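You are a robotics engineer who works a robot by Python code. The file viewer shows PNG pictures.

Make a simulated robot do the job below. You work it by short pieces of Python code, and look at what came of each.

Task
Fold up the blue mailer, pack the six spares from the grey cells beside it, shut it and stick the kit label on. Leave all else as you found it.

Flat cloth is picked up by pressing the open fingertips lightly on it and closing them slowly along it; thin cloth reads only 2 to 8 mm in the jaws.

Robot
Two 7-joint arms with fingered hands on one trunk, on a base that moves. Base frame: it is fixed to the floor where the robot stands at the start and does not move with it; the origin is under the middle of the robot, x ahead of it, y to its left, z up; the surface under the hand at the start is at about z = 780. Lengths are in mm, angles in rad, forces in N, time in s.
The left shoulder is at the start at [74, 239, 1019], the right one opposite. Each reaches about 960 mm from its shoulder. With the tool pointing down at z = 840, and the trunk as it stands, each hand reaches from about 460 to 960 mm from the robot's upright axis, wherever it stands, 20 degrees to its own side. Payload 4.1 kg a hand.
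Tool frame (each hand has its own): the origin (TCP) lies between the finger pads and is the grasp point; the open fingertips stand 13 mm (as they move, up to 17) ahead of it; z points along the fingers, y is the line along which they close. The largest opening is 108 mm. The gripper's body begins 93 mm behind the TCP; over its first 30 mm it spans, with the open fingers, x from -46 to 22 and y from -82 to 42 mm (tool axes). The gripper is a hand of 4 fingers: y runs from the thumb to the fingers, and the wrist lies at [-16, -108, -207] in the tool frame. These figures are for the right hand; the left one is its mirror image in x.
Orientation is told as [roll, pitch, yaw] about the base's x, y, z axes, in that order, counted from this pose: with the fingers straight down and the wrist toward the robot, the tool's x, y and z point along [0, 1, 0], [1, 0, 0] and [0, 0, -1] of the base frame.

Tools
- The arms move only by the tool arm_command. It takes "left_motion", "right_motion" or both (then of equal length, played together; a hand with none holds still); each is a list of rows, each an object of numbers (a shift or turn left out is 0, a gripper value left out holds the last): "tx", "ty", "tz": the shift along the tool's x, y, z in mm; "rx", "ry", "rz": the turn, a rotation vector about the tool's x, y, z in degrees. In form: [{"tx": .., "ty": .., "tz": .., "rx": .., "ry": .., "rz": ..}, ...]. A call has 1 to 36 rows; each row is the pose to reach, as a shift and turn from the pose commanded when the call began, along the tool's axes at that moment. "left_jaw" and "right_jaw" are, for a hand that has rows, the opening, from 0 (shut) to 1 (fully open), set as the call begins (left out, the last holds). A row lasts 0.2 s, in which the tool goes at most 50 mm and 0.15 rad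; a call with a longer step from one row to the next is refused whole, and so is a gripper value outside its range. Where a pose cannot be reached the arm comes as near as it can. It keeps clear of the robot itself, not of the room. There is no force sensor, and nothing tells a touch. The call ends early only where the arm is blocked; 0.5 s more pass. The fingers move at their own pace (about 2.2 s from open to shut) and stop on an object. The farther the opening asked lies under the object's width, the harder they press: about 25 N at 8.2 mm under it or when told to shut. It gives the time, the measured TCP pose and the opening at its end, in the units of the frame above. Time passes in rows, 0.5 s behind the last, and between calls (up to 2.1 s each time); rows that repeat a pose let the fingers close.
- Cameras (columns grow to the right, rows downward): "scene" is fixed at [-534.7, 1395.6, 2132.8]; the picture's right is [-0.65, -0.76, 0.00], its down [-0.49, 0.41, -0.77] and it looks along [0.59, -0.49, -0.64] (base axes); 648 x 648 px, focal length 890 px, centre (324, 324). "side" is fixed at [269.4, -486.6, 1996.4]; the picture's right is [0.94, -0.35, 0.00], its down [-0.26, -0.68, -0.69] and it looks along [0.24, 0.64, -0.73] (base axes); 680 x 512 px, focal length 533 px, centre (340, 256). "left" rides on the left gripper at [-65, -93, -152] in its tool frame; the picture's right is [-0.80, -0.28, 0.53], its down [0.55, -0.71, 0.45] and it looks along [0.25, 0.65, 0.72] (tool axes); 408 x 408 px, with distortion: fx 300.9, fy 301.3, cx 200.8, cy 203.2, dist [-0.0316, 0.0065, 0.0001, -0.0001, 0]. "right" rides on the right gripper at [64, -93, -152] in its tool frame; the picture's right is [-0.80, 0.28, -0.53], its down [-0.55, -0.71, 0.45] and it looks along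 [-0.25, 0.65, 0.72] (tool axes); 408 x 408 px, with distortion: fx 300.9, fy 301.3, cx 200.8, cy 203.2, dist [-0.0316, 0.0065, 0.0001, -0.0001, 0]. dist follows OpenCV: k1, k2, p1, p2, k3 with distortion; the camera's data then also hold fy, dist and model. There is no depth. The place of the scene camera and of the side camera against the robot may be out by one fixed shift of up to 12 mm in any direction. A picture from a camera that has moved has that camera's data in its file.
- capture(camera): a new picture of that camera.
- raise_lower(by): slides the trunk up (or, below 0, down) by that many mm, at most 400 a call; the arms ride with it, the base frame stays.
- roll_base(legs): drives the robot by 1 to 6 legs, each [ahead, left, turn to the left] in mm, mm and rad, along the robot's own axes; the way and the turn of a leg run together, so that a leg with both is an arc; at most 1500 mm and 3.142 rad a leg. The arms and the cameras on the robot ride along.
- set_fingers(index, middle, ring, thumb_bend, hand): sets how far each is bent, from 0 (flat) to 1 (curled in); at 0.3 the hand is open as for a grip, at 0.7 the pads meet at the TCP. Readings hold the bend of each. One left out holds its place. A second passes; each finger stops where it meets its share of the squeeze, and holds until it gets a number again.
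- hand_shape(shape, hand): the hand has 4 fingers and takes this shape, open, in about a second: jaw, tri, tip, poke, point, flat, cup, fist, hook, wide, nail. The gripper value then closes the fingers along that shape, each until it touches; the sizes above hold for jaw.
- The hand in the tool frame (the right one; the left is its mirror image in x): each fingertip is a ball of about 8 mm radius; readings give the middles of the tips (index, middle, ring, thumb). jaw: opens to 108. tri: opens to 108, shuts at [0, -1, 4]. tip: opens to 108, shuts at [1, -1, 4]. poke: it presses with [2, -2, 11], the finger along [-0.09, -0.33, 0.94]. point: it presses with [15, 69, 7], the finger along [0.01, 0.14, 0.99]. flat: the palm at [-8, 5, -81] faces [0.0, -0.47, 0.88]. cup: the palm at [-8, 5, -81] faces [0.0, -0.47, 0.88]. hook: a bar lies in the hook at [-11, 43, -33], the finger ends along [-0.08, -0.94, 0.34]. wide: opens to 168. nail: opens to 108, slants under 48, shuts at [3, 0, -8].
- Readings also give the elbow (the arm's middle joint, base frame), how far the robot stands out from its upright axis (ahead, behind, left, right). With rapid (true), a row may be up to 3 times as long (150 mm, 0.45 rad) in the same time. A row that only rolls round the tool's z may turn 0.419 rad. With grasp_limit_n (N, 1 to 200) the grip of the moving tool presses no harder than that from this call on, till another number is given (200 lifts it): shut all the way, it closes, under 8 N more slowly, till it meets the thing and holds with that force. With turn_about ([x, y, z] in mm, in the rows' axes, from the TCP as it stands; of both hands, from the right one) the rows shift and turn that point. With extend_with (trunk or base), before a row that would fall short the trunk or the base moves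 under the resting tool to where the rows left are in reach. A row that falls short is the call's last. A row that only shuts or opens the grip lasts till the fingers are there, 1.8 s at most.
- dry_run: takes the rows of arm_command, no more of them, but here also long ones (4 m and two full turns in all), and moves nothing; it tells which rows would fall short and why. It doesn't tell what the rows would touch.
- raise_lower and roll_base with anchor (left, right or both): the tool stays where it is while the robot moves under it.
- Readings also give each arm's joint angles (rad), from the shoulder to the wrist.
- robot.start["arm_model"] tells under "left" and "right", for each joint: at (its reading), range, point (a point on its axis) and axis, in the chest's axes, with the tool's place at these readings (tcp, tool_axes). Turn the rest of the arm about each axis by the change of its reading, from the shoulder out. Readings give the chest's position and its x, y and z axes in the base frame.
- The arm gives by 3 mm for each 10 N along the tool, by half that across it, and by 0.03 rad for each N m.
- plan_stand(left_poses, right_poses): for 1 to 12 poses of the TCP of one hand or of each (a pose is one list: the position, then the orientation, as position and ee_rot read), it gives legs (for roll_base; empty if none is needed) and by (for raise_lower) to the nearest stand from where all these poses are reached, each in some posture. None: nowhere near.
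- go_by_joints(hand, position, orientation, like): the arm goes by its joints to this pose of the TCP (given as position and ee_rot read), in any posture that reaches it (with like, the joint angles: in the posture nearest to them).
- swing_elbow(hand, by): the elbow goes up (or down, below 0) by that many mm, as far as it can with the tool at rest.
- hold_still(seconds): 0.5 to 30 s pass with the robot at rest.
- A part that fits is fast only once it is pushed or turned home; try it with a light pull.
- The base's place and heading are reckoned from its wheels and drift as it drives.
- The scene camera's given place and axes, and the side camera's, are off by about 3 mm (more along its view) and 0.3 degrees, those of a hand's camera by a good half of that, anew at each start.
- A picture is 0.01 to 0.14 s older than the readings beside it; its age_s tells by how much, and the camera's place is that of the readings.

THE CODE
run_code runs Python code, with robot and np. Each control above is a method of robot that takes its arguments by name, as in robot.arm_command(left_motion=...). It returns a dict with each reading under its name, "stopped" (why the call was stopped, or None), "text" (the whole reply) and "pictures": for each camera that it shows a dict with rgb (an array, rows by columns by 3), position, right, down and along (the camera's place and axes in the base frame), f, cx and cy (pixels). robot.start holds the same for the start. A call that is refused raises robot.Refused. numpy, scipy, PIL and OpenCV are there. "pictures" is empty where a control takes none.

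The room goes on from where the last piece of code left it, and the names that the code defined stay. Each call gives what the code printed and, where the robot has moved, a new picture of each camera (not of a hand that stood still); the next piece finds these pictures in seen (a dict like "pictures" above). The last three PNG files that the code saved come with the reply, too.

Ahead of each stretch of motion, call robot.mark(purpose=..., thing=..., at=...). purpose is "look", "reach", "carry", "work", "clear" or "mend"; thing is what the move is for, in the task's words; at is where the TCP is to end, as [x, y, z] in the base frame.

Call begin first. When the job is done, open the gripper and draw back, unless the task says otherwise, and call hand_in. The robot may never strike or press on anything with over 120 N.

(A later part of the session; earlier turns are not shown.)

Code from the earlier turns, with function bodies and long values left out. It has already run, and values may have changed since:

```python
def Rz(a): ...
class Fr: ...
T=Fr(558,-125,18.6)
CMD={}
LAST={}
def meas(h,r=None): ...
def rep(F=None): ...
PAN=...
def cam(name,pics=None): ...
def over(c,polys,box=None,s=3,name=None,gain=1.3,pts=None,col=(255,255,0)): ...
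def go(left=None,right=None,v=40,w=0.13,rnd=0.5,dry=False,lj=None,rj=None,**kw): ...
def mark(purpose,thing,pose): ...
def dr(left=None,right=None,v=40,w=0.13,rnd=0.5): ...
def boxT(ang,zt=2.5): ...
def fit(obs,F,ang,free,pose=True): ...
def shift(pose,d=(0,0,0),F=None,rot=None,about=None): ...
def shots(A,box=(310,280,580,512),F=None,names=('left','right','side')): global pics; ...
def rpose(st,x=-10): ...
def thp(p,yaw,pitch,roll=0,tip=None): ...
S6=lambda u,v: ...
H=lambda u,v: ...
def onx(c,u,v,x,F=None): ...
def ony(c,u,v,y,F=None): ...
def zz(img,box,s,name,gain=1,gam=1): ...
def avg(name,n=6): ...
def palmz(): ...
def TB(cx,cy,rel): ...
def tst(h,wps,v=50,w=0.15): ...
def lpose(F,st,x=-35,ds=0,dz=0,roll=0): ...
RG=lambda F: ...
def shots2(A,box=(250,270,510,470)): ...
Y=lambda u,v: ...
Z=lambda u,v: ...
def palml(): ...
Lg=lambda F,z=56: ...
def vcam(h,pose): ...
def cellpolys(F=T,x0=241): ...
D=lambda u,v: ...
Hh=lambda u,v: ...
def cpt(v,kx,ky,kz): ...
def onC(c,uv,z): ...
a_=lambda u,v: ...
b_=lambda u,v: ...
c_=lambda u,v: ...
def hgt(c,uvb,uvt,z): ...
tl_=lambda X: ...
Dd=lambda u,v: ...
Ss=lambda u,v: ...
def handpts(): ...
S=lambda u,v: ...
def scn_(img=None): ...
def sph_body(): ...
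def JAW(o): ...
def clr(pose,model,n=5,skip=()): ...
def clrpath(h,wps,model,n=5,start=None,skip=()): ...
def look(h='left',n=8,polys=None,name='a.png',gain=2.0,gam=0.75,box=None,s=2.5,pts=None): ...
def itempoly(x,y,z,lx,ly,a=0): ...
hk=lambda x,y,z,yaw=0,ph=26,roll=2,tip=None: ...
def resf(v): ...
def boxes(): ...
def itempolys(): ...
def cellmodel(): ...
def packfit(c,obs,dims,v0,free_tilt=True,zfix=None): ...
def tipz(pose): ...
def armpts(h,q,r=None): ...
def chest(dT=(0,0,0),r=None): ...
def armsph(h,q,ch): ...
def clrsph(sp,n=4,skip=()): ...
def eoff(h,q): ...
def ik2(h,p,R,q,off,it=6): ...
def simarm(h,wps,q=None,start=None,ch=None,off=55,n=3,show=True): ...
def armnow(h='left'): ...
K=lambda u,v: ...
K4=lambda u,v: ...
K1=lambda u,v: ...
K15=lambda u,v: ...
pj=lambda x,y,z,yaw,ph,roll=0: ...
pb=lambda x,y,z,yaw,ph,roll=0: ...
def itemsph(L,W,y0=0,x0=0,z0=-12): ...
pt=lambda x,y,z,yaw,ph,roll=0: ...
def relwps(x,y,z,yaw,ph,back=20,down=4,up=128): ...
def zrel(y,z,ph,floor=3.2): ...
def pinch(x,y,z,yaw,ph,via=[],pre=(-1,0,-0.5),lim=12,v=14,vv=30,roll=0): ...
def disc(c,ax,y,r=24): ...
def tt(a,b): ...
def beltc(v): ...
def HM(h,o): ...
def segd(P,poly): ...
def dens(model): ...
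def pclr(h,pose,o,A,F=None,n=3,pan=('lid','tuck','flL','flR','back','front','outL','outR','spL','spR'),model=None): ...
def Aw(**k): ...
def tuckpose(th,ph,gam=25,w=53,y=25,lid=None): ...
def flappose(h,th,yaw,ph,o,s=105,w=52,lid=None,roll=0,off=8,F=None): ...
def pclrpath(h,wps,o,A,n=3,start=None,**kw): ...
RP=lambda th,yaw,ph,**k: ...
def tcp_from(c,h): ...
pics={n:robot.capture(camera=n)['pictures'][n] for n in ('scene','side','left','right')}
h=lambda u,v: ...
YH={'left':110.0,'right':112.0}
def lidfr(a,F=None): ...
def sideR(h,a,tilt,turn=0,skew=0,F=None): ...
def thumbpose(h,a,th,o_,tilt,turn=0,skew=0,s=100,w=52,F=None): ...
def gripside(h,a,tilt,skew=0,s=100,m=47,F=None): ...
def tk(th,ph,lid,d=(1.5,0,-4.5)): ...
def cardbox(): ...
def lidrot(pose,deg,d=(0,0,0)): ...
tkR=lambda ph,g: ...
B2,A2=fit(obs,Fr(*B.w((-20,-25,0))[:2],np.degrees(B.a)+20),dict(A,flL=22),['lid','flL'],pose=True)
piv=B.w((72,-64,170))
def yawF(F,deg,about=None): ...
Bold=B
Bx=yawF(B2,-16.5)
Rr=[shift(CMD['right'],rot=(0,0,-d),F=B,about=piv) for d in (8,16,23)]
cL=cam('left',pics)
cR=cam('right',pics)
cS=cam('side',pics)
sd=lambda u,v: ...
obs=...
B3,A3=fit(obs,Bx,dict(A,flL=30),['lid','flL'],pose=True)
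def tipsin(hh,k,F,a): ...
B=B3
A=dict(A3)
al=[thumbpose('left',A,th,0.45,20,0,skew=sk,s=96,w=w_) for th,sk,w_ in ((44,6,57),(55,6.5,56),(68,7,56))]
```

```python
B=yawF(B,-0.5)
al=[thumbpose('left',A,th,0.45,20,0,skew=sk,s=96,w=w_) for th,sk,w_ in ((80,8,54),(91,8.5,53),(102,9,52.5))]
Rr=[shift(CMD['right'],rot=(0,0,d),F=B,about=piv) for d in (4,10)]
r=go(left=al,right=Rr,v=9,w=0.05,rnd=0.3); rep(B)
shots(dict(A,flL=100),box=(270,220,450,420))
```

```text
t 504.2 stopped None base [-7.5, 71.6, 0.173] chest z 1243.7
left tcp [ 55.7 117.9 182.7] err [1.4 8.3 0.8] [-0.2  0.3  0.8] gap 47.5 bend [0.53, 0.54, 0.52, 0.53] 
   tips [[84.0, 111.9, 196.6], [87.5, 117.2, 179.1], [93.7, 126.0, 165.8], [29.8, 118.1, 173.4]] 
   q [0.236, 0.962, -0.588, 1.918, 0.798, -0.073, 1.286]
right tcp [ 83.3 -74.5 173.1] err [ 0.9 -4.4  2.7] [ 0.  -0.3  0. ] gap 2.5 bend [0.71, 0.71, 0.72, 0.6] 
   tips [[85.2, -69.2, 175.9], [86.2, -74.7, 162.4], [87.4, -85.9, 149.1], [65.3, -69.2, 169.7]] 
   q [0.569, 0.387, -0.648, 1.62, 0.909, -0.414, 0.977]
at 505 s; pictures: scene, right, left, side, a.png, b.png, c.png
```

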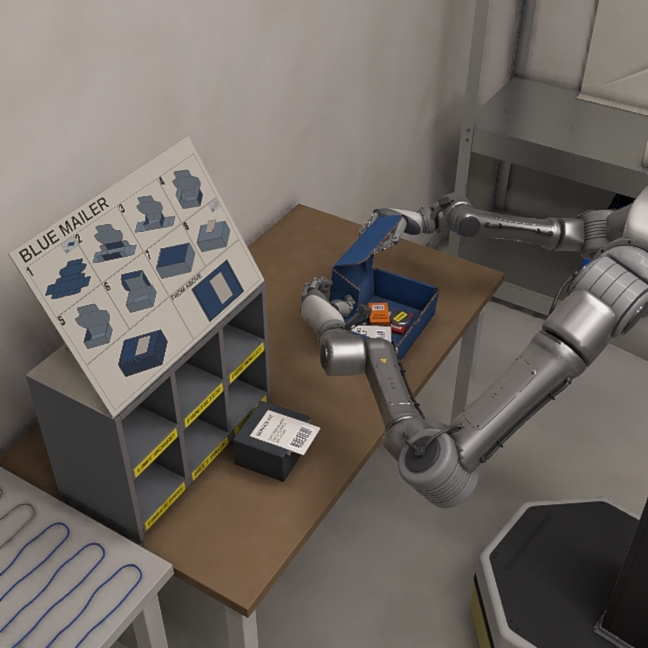

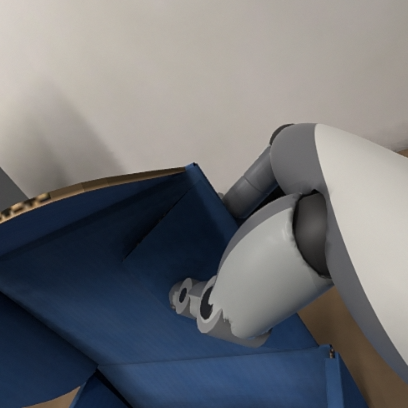

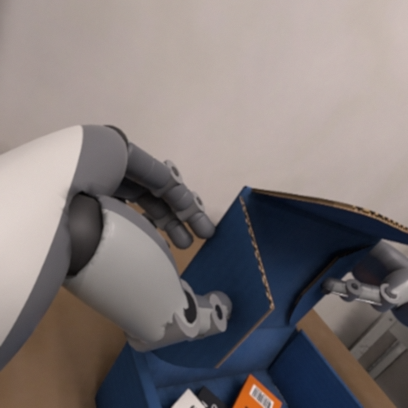

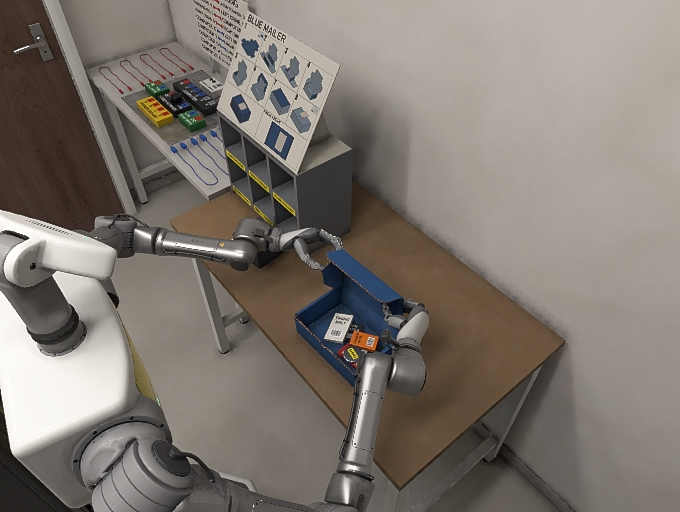

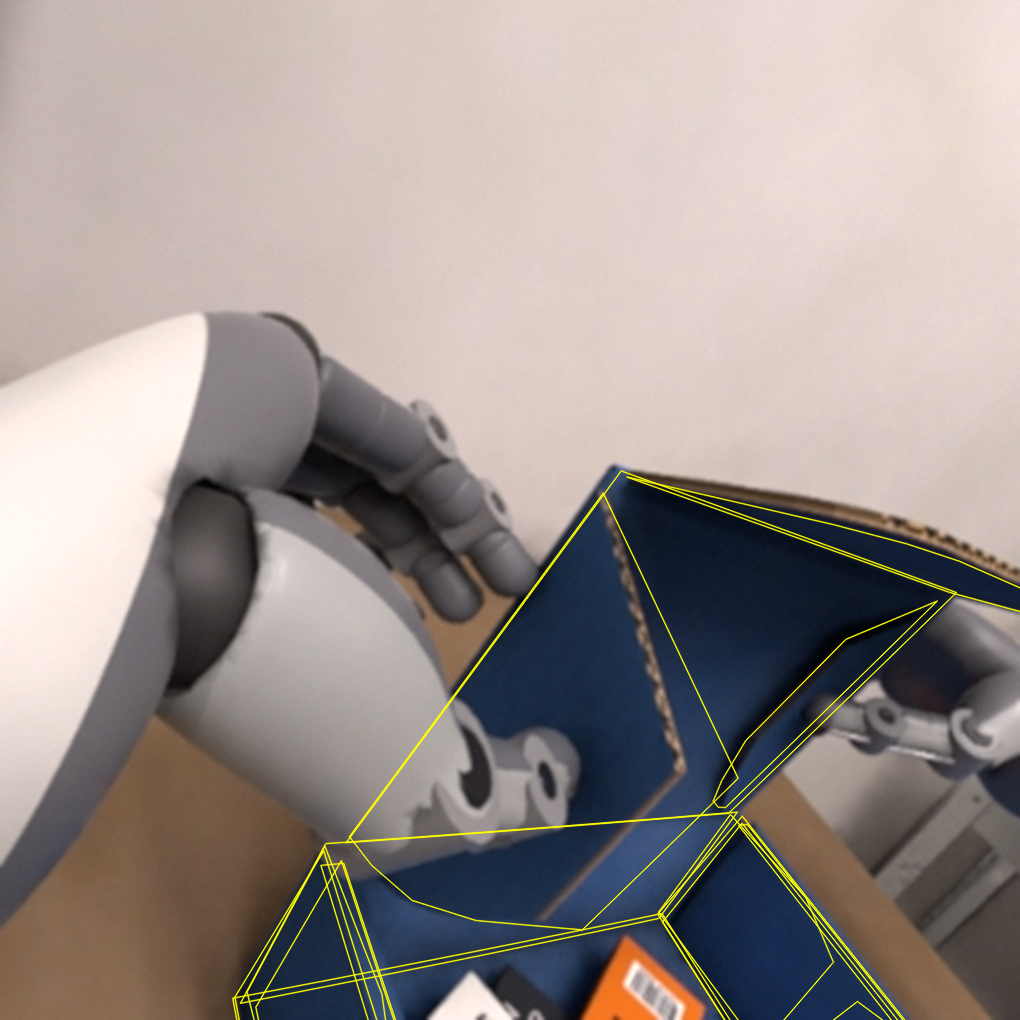

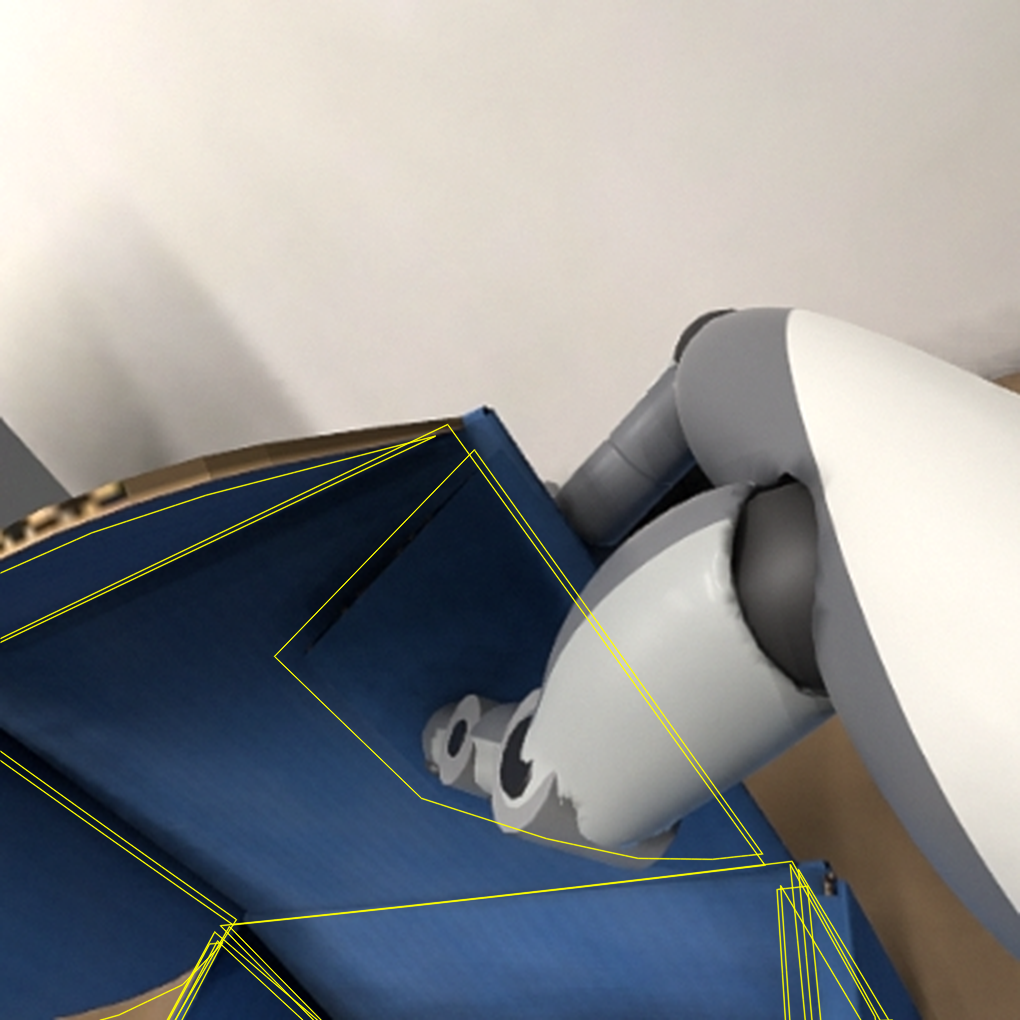

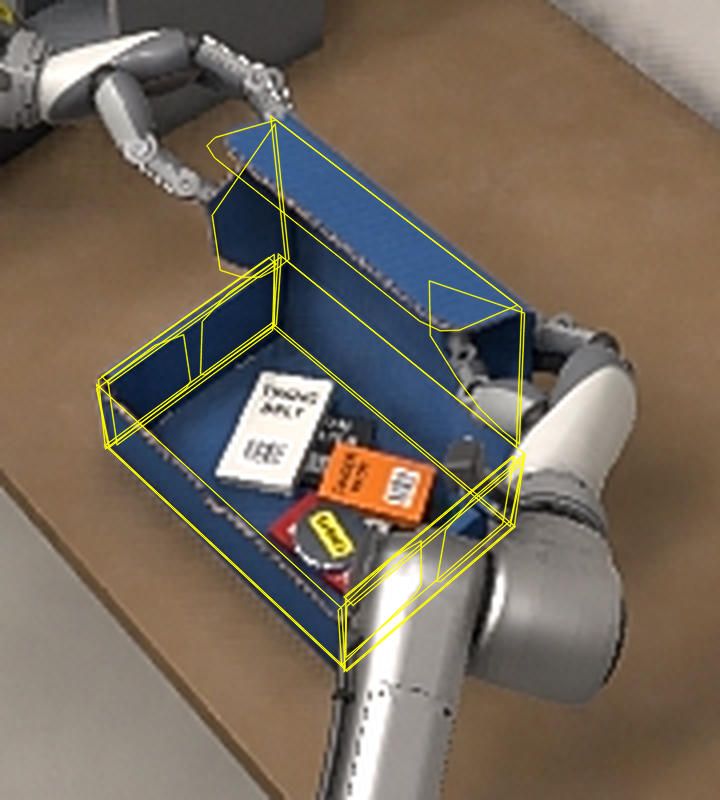

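```python
L0=CMD['left']
al=[(*shift(L0,(2,8,0),B),4),(*shift(L0,(3,7,0),B),0.8),(*shift(L0,(3,-6,0),B),5)]
mark('mend','mailer lid: free the left index from its edge, fold the left flap on',al[-1])
r=go(left=al,rnd=0.3,lj=0.56); rep(B)
shots(dict(A,flL=105),box=(270,220,450,420))
```

```text
t 506.7 stopped None base [-7.5, 71.6, 0.173] chest z 1243.7
left tcp [ 58.5 105.9 183.1] err [1.1 2.4 1.2] [ 0.1  0.4 -0.2] gap 45.6 bend [0.51, 0.53, 0.56, 0.55] 
   tips [[89.7, 97.2, 196.2], [91.2, 104.0, 179.2], [90.4, 114.2, 164.6], [33.1, 105.4, 174.0]] 
   q [0.265, 0.955, -0.611, 1.913, 0.805, -0.087, 1.285]
right tcp [ 81.2 -69.2 171.8] err [-1.1  0.9  1.4] [-0.1  0.4  0.3] gap 1.2 bend [0.71, 0.71, 0.72, 0.59] 
   tips [[82.0, -63.5, 177.4], [84.2, -68.9, 162.9], [85.2, -80.6, 147.8], [63.2, -64.0, 168.6]] 
   q [0.569, 0.377, -0.648, 1.62, 0.897, -0.426, 0.986]
at 507 s; pictures: scene, right, left, side, a.png, b.png, c.png
```

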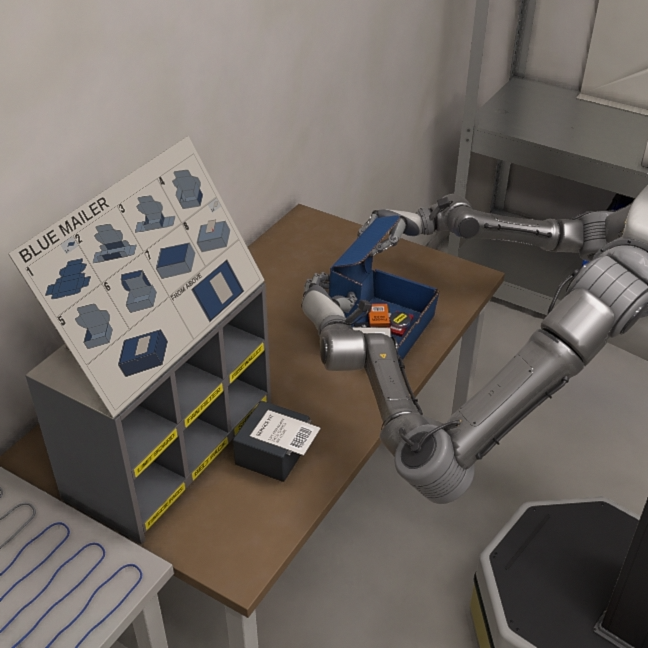

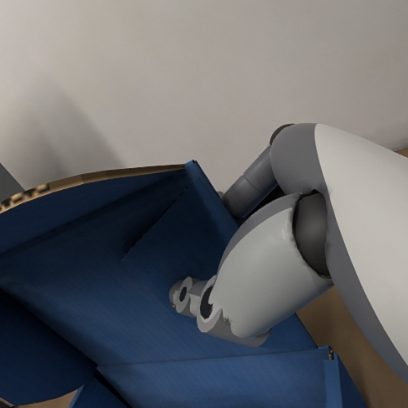

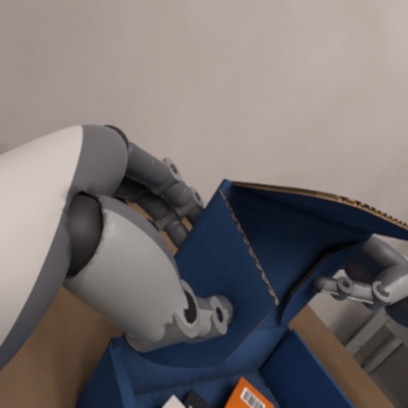

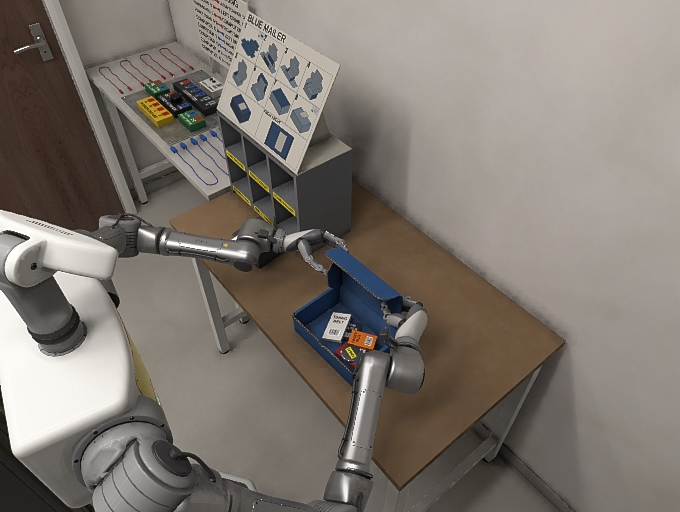

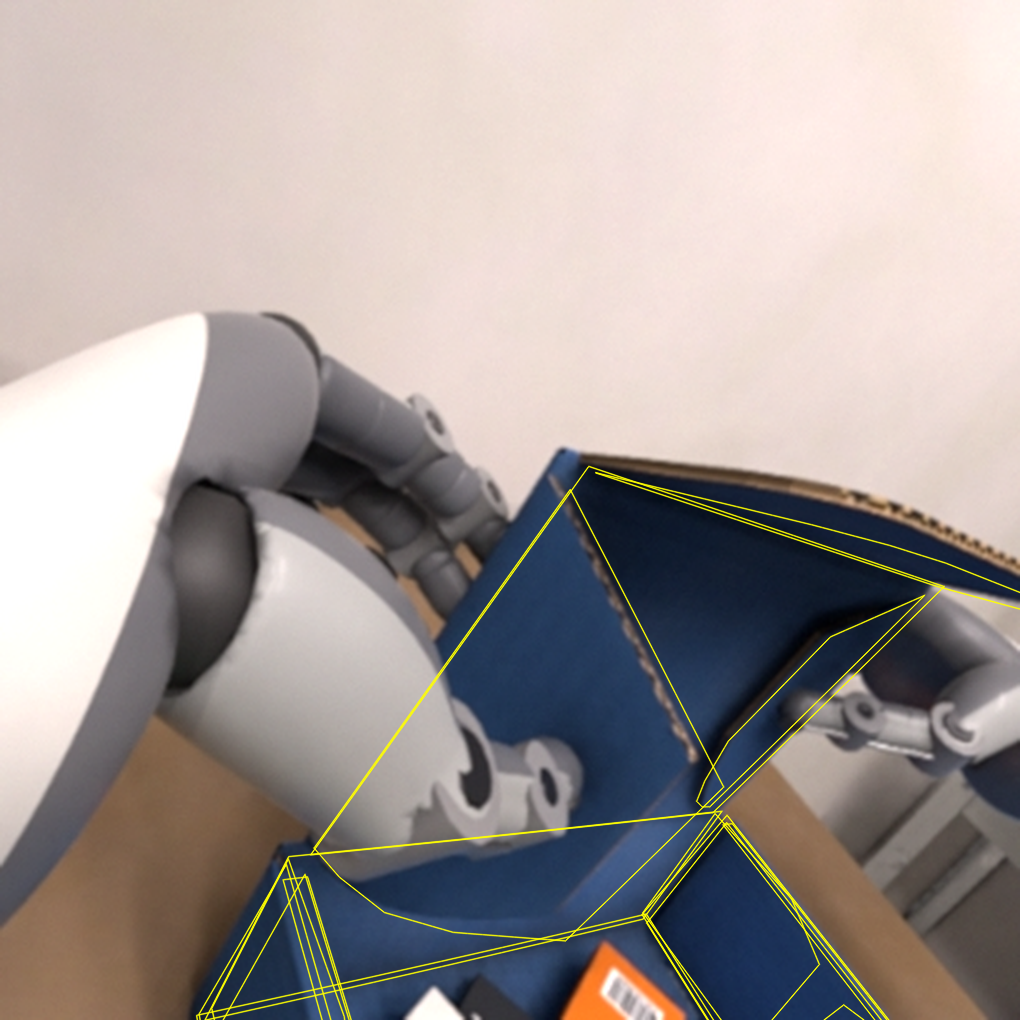

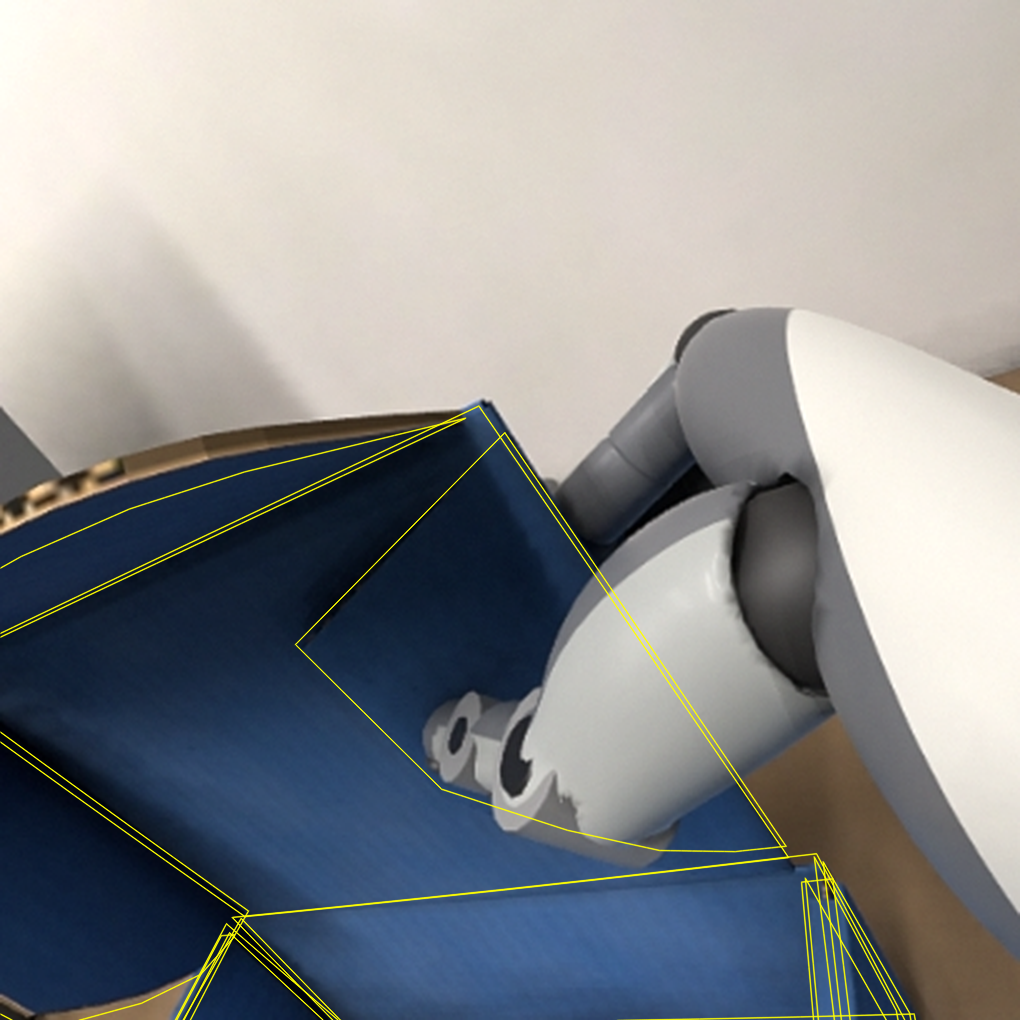

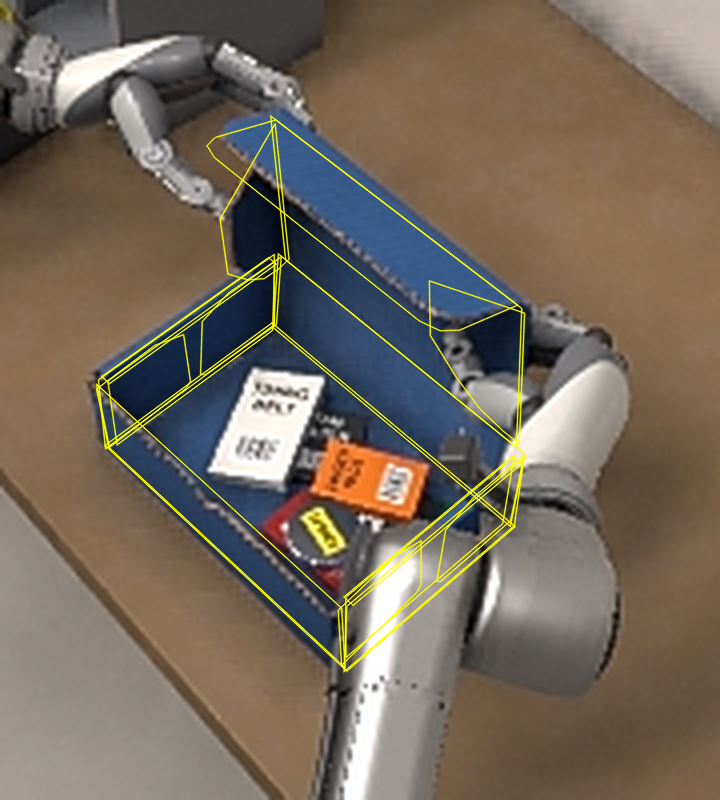

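```python
import inspect
A['flL']=105
shots(A)
rep(B)
for k,v in PAN.items(): print(k,v[0],v[1],v[2],np.array(v[3]).round(1).tolist())
print(LAST['r']['text'])
```

```text
t 506.7 stopped None base [-7.5, 71.6, 0.173] chest z 1243.7
left tcp [ 58.5 105.9 183.1] err [1.1 2.4 1.2] [ 0.1  0.4 -0.2] gap 45.6 bend [0.51, 0.53, 0.56, 0.55] 
   tips [[89.7, 97.2, 196.2], [91.2, 104.0, 179.2], [90.4, 114.2, 164.6], [33.1, 105.4, 174.0]] 
   q [0.265, 0.955, -0.611, 1.913, 0.805, -0.087, 1.285]
right tcp [ 81.2 -69.2 171.8] err [-1.1  0.9  1.4] [-0.1  0.4  0.3] gap 1.2 bend [0.71, 0.71, 0.72, 0.59] 
   tips [[82.0, -63.5, 177.4], [84.2, -68.9, 162.9], [85.2, -80.6, 147.8], [63.2, -64.0, 168.6]] 
   q [0.569, 0.377, -0.648, 1.62, 0.897, -0.426, 0.986]
floor None None None [[-79.0, -119.5], [79.0, -119.5], [79.0, 119.5], [-79.0, 119.5]]
front floor (-79, 0) (0, 1) [[-157.0, -116.5], [-79.0, -116.5], [-79.0, 116.5], [-157.0, 116.5]]
back floor (79, 0) (0, -1) [[79.0, -116.5], [157.5, -116.5], [157.5, 116.5], [79.0, 116.5]]
lid back (157.5, 0) (0, -1) [[157.5, -109.0], [312.0, -109.0], [312.0, 109.0], [157.5, 109.0]]
tuck lid (312, 0) (0, -1) [[312, -105], [368, -105], [380, -100], [385, -88], [385, 88], [380, 100], [368, 105], [312, 105]]
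efL front (0, 116.5) (1, 0) [[-82.5, 116.5], [-82.5, 187.0], [-87.0, 191.5], [-143.0, 191.5], [-154.5, 167.0], [-154.5, 116.5]]
ebL back (0, 116.5) (1, 0) [[82.5, 116.5], [82.5, 187.0], [87.0, 191.5], [143.0, 191.5], [154.5, 167.0], [154.5, 116.5]]
outL floor (0, 119.5) (1, 0) [[-80.0, 119.5], [80.0, 119.5], [80.0, 198.0], [-80.0, 198.0]]
spL outL (0, 198) (1, 0) [[-76, 198], [76, 198], [76, 206], [-76, 206]]
inL spL (0, 206) (1, 0) [[-76.0, 206.0], [-73.5, 281.0], [73.5, 281.0], [76.0, 206.0]]
flL lid (0, 109) (1, 0) [[158.0, 109.0], [162.0, 122.0], [172.0, 140.0], [192.0, 158.0], [223.0, 178.5], [282.0, 178.5], [304.0, 109.0]]
efR front (0, -116.5) (-1, 0) [[-82.5, -116.5], [-82.5, -187.0], [-87.0, -191.5], [-143.0, -191.5], [-154.5, -167.0], [-154.5, -116.5]]
ebR back (0, -116.5) (-1, 0) [[82.5, -116.5], [82.5, -187.0], [87.0, -191.5], [143.0, -191.5], [154.5, -167.0], [154.5, -116.5]]
outR floor (0, -119.5) (-1, 0) [[-80.0, -119.5], [80.0, -119.5], [80.0, -198.0], [-80.0, -198.0]]
spR outR (0, -198) (-1, 0) [[-76, -198], [76, -198], [76, -206], [-76, -206]]
inR spR (0, -206) (-1, 0) [[-76.0, -206.0], [-73.5, -281.0], [73.5, -281.0], [76.0, -206.0]]
flR lid (0, -109) (-1, 0) [[158.0, -109.0], [162.0, -122.0], [172.0, -140.0], [192.0, -158.0], [223.0, -178.5], [282.0, -178.5], [304.0, -109.0]]
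clock: 506.7
left_position: [591.5, 396.0, 963.1]
left_ee_rot: [-1.211, -0.228, 0.334]
left_finger_gap: 45.6
left_shape: jaw
left_bend: [0.51, 0.53, 0.56, 0.55]
left_fingertips: [[-7.7, 33.8, 4.5], [10.5, 31.1, 4.0], [27.1, 26.4, -0.6], [2.2, -26.7, 3.0]]
left_joint angles: [0.265, 0.955, -0.611, 1.913, 0.805, -0.087, 1.285]
left_elbow: [81.2, 630.4, 1026.5]
right_position: [679.5, 242.9, 951.8]
right_ee_rot: [1.213, -0.157, 0.22]
right_finger_gap: 1.2
right_shape: jaw
right_bend: [0.71, 0.71, 0.72, 0.59]
right_fingertips: [[7.2, 0.7, 3.4], [-8.4, 1.4, 4.0], [-26.8, 2.0, -1.3], [0.5, -18.9, 2.0]]
right_joint angles: [0.569, 0.377, -0.648, 1.62, 0.897, -0.426, 0.986]
right_elbow: [355.4, -208.4, 957.3]
left joints allow a turn about the tool's z of: [5.76, -2.618]
trunk travel left (down, up): [-750.0, 190.0]
robot x, y, heading: [-7.5, 71.6, 0.173]
stands out: [755.0, 289.0, 622.0, 420.0]
chest position: [-3.3, 75.2, 1243.7]
chest axes: [[0.985, 0.1726, -0.0032], [-0.1726, 0.985, -0.001], [0.0029, 0.0016, 1.0]]
at 507 s; pictures: a.png, b.png, c.png
```

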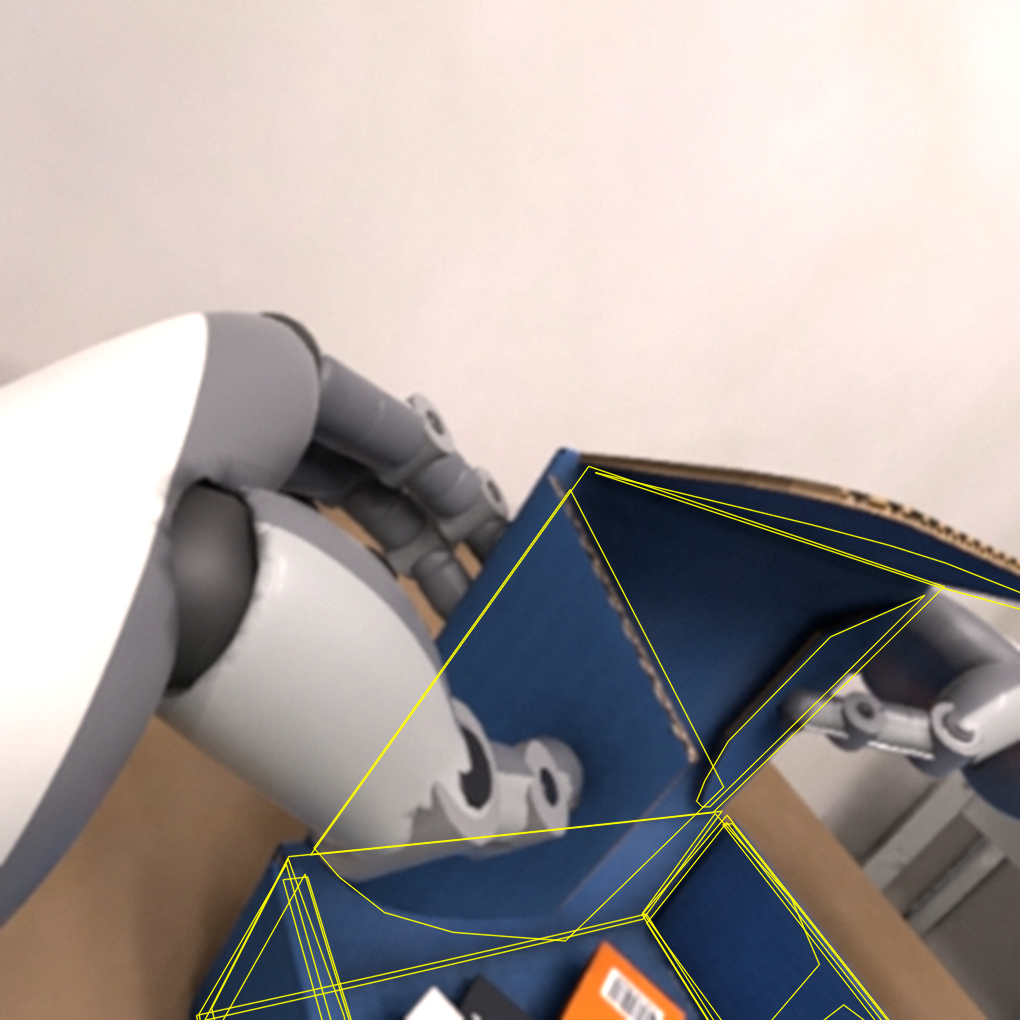

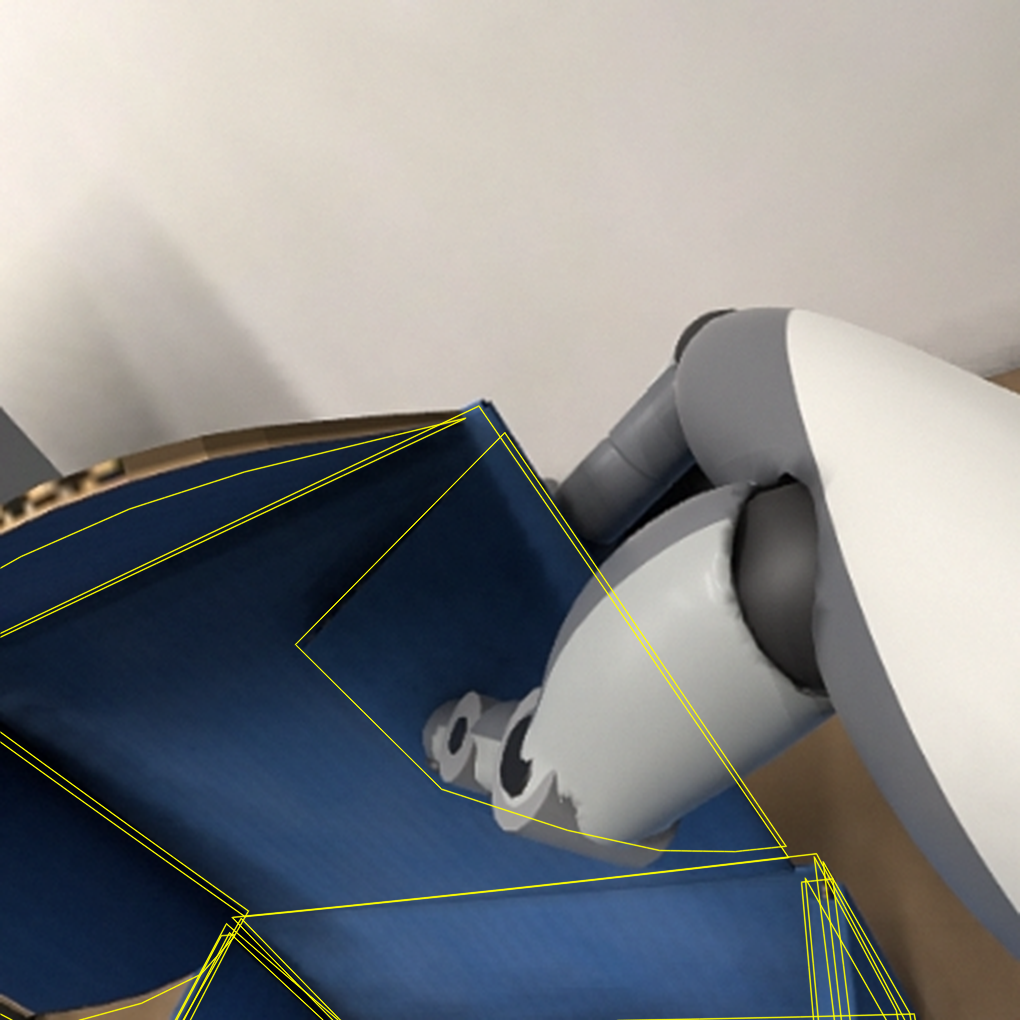

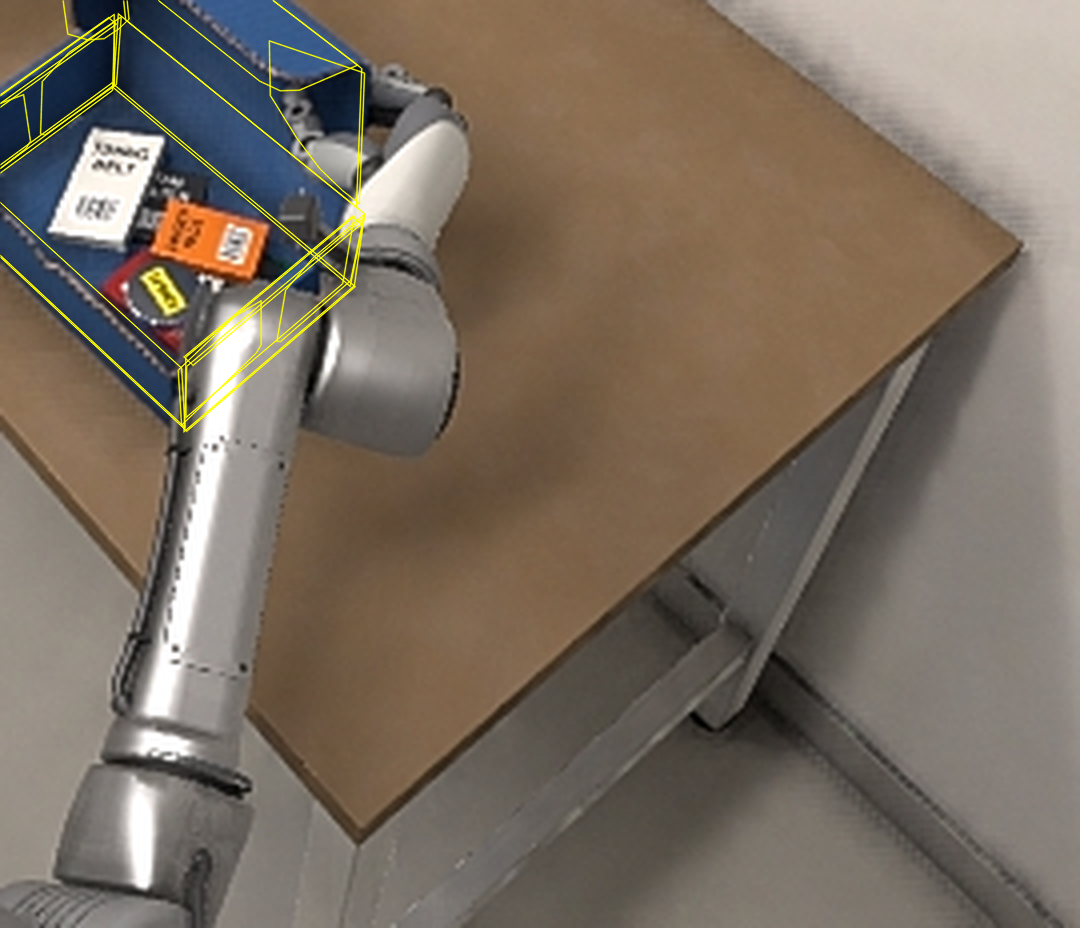

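```python
zz(pics['left']['rgb'],(140,160,408,408),4,'a.png',1.3,0.8)
zz(avg('side',4)['rgb'] if isinstance(avg('side',1),dict) else avg('side',4),(250,220,450,420),5,'b.png',1.2,0.85)
over(cam('scene',pics),None,(300,160,540,400),4,'c.png')
```

```text
at 507 s; pictures: a.png, b.png, c.png
```

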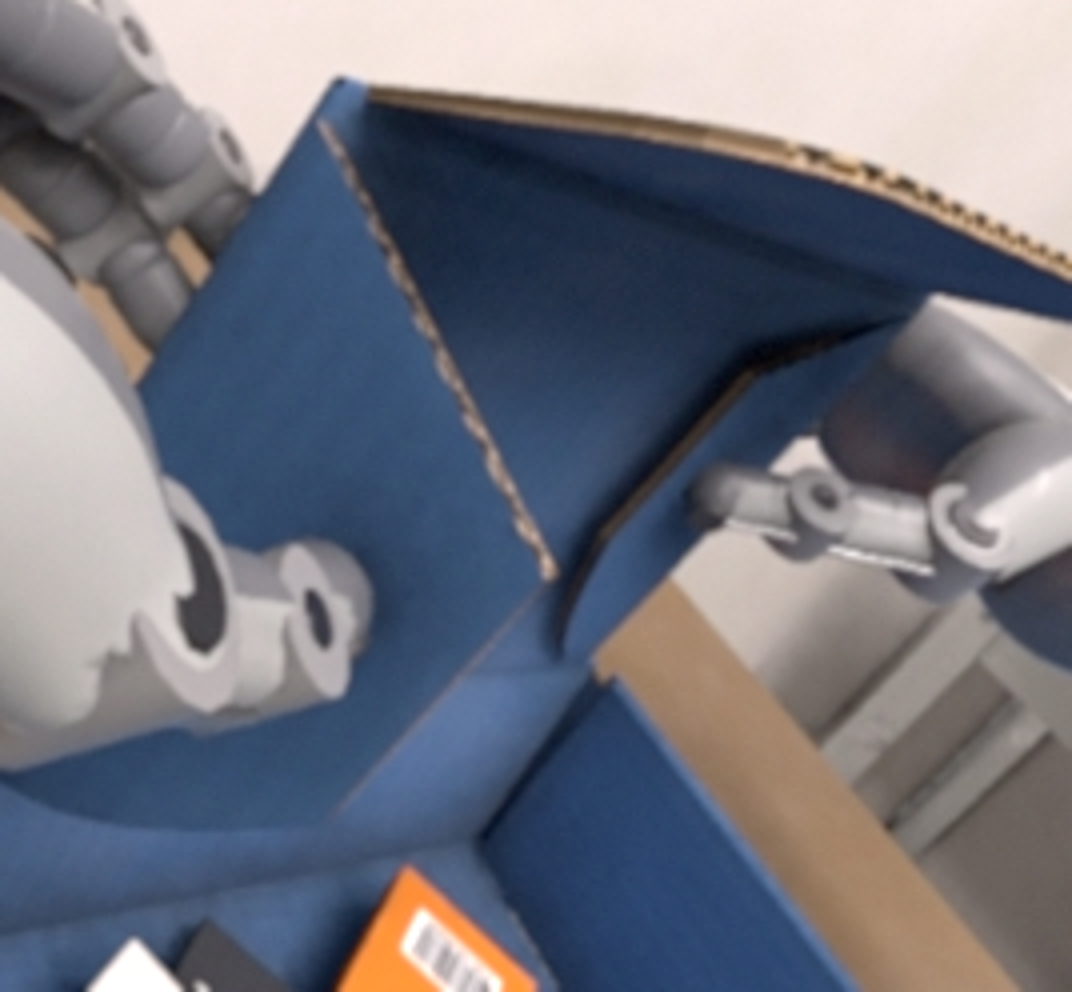

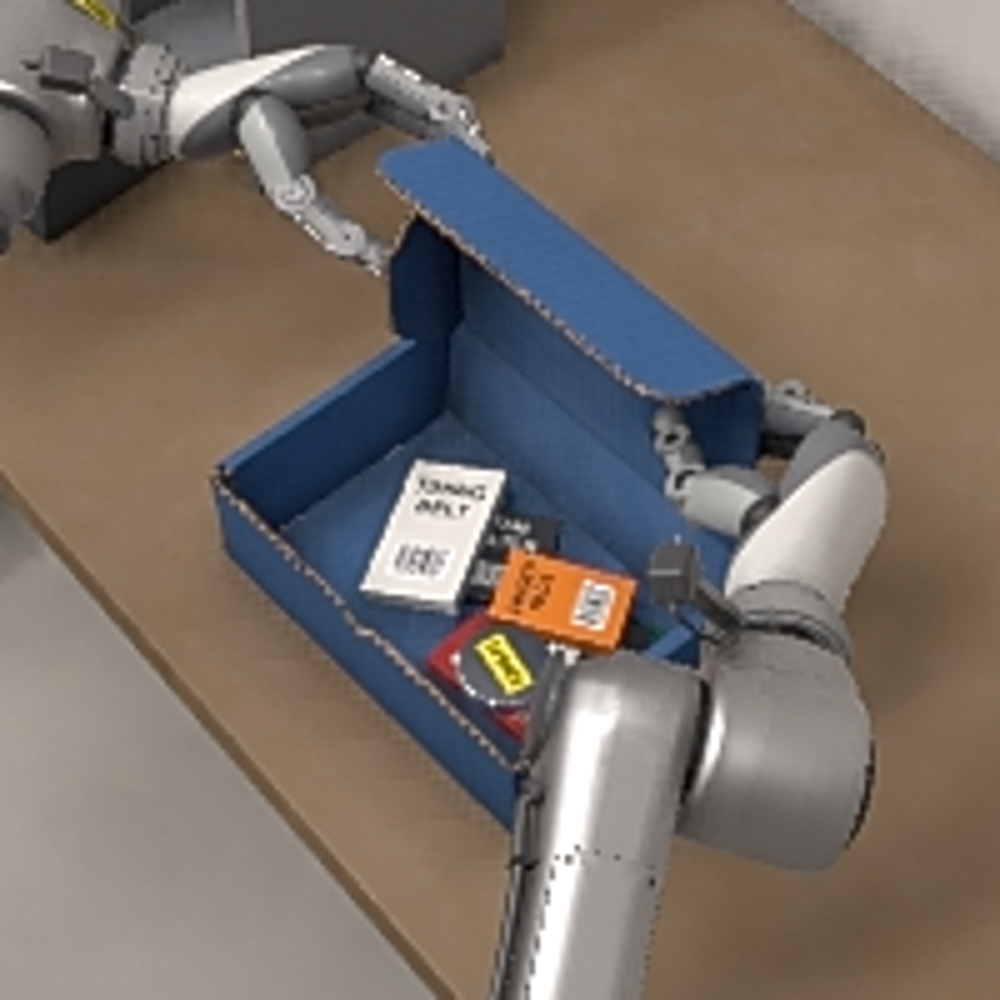

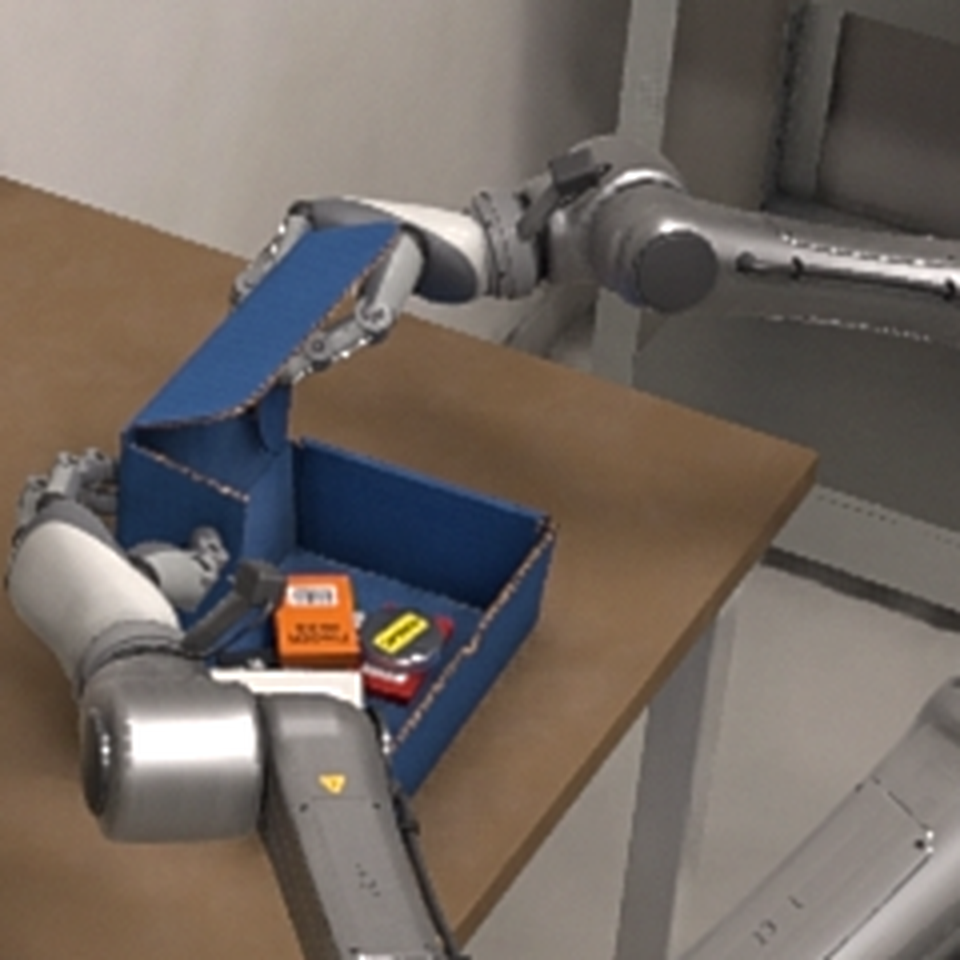

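```python
cl,cr,cs,cc=cam('left',pics),cam('right',pics),cam('side',pics),cam('scene',pics)
a4=lambda u,v:(140+u/4,160+v/4); b5=lambda u,v:(250+u/5,220+v/5); c4=lambda u,v:(300+u/4,160+v/4)
obs=[(cl,'lid',(312,111,1.4),a4(345,80)),(cl,'flL',(282,178.5,1.4),a4(550,575)),(cl,'flL',(223,178.5,0),a4(325,822)),(cl,'lid',(312,-111,1.4),a4(935,296)),
(cl,'flR',(282,-178.5,1.4),a4(750,372)),(cl,'flR',(223,-178.5,1.4),a4(603,535)),(cl,'floor',(77.5,-112.5,3),a4(482,845)),
(cs,'front',(-157,116.5,1.4),b5(213,480)),(cs,'floor',(-80,120,0),b5(225,550)),(cs,'lid',(312,-111,0),b5(762,380)),(cs,'lid',(312,111,0),b5(458,138)),
(cc,'front',(-157,-116.5,1.4),c4(553,535)),(cc,'lid',(312,111,0),c4(125,433)),(cc,'flL',(282,178.5,1.4),c4(247,497)),(cc,'floor',(-80,-120,0),c4(541,620)),
(cr,'lid',(312,-111,1.4),h(487,401)),(cr,'floor',(77.5,112.5,80),h(240,921))]
B2,A2=fit(obs,B,A,['lid','flL','flR','back'])
print(tipsin('left','lid',B2,A2),tipsin('right','lid',B2,A2))
print(tipsin('left','flL',B2,A2))
shots(A2,F=B2,box=(250,220,450,420))
```

```text
Fr(576.3,276.6,20.58,780.0) {'front': 86.0, 'efL': 91.0, 'efR': 92.0, 'back': 81.9, 'flR': 172.5, 'lid': 13.2, 'ebR': 88.1, 'flL': 108.5, 'ebL': 91.0, 'tuck': 63.0, 'outR': 90.0, 'spR': 90.0, 'inR': 90.0, 'outL': 90.0, 'spL': 90.0, 'inL': 90.0} res [-0.8, -1.3, 2.0, -0.7, -1.5, -0.8, 2.6, -0.3, 1.6, -0.3, -1.7, 0.2, -2.4, -0.7, 1.2, -2.0, 1.1, 0.9, -0.0, 1.5, -1.7, -1.5, 2.2, 0.1, 0.5, 4.1, 2.5, 4.9, 0.7, 5.6, 2.8, -1.5, -1.3, 0.5]
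[[116.7, 98.7, -7.9], [99.7, 105.5, -7.8], [85.2, 115.7, -5.3], [99.7, 105.0, 50.6]] [[98.2, -62.2, -4.0], [83.5, -67.5, -5.0], [68.4, -79.2, -5.0], [91.1, -63.3, 15.5]]
[[116.7, 104.7, 12.4], [99.7, 102.7, 5.9], [85.2, 101.8, -4.5], [99.7, 158.2, -12.2]]
at 507 s; pictures: a.png, b.png, c.png
```

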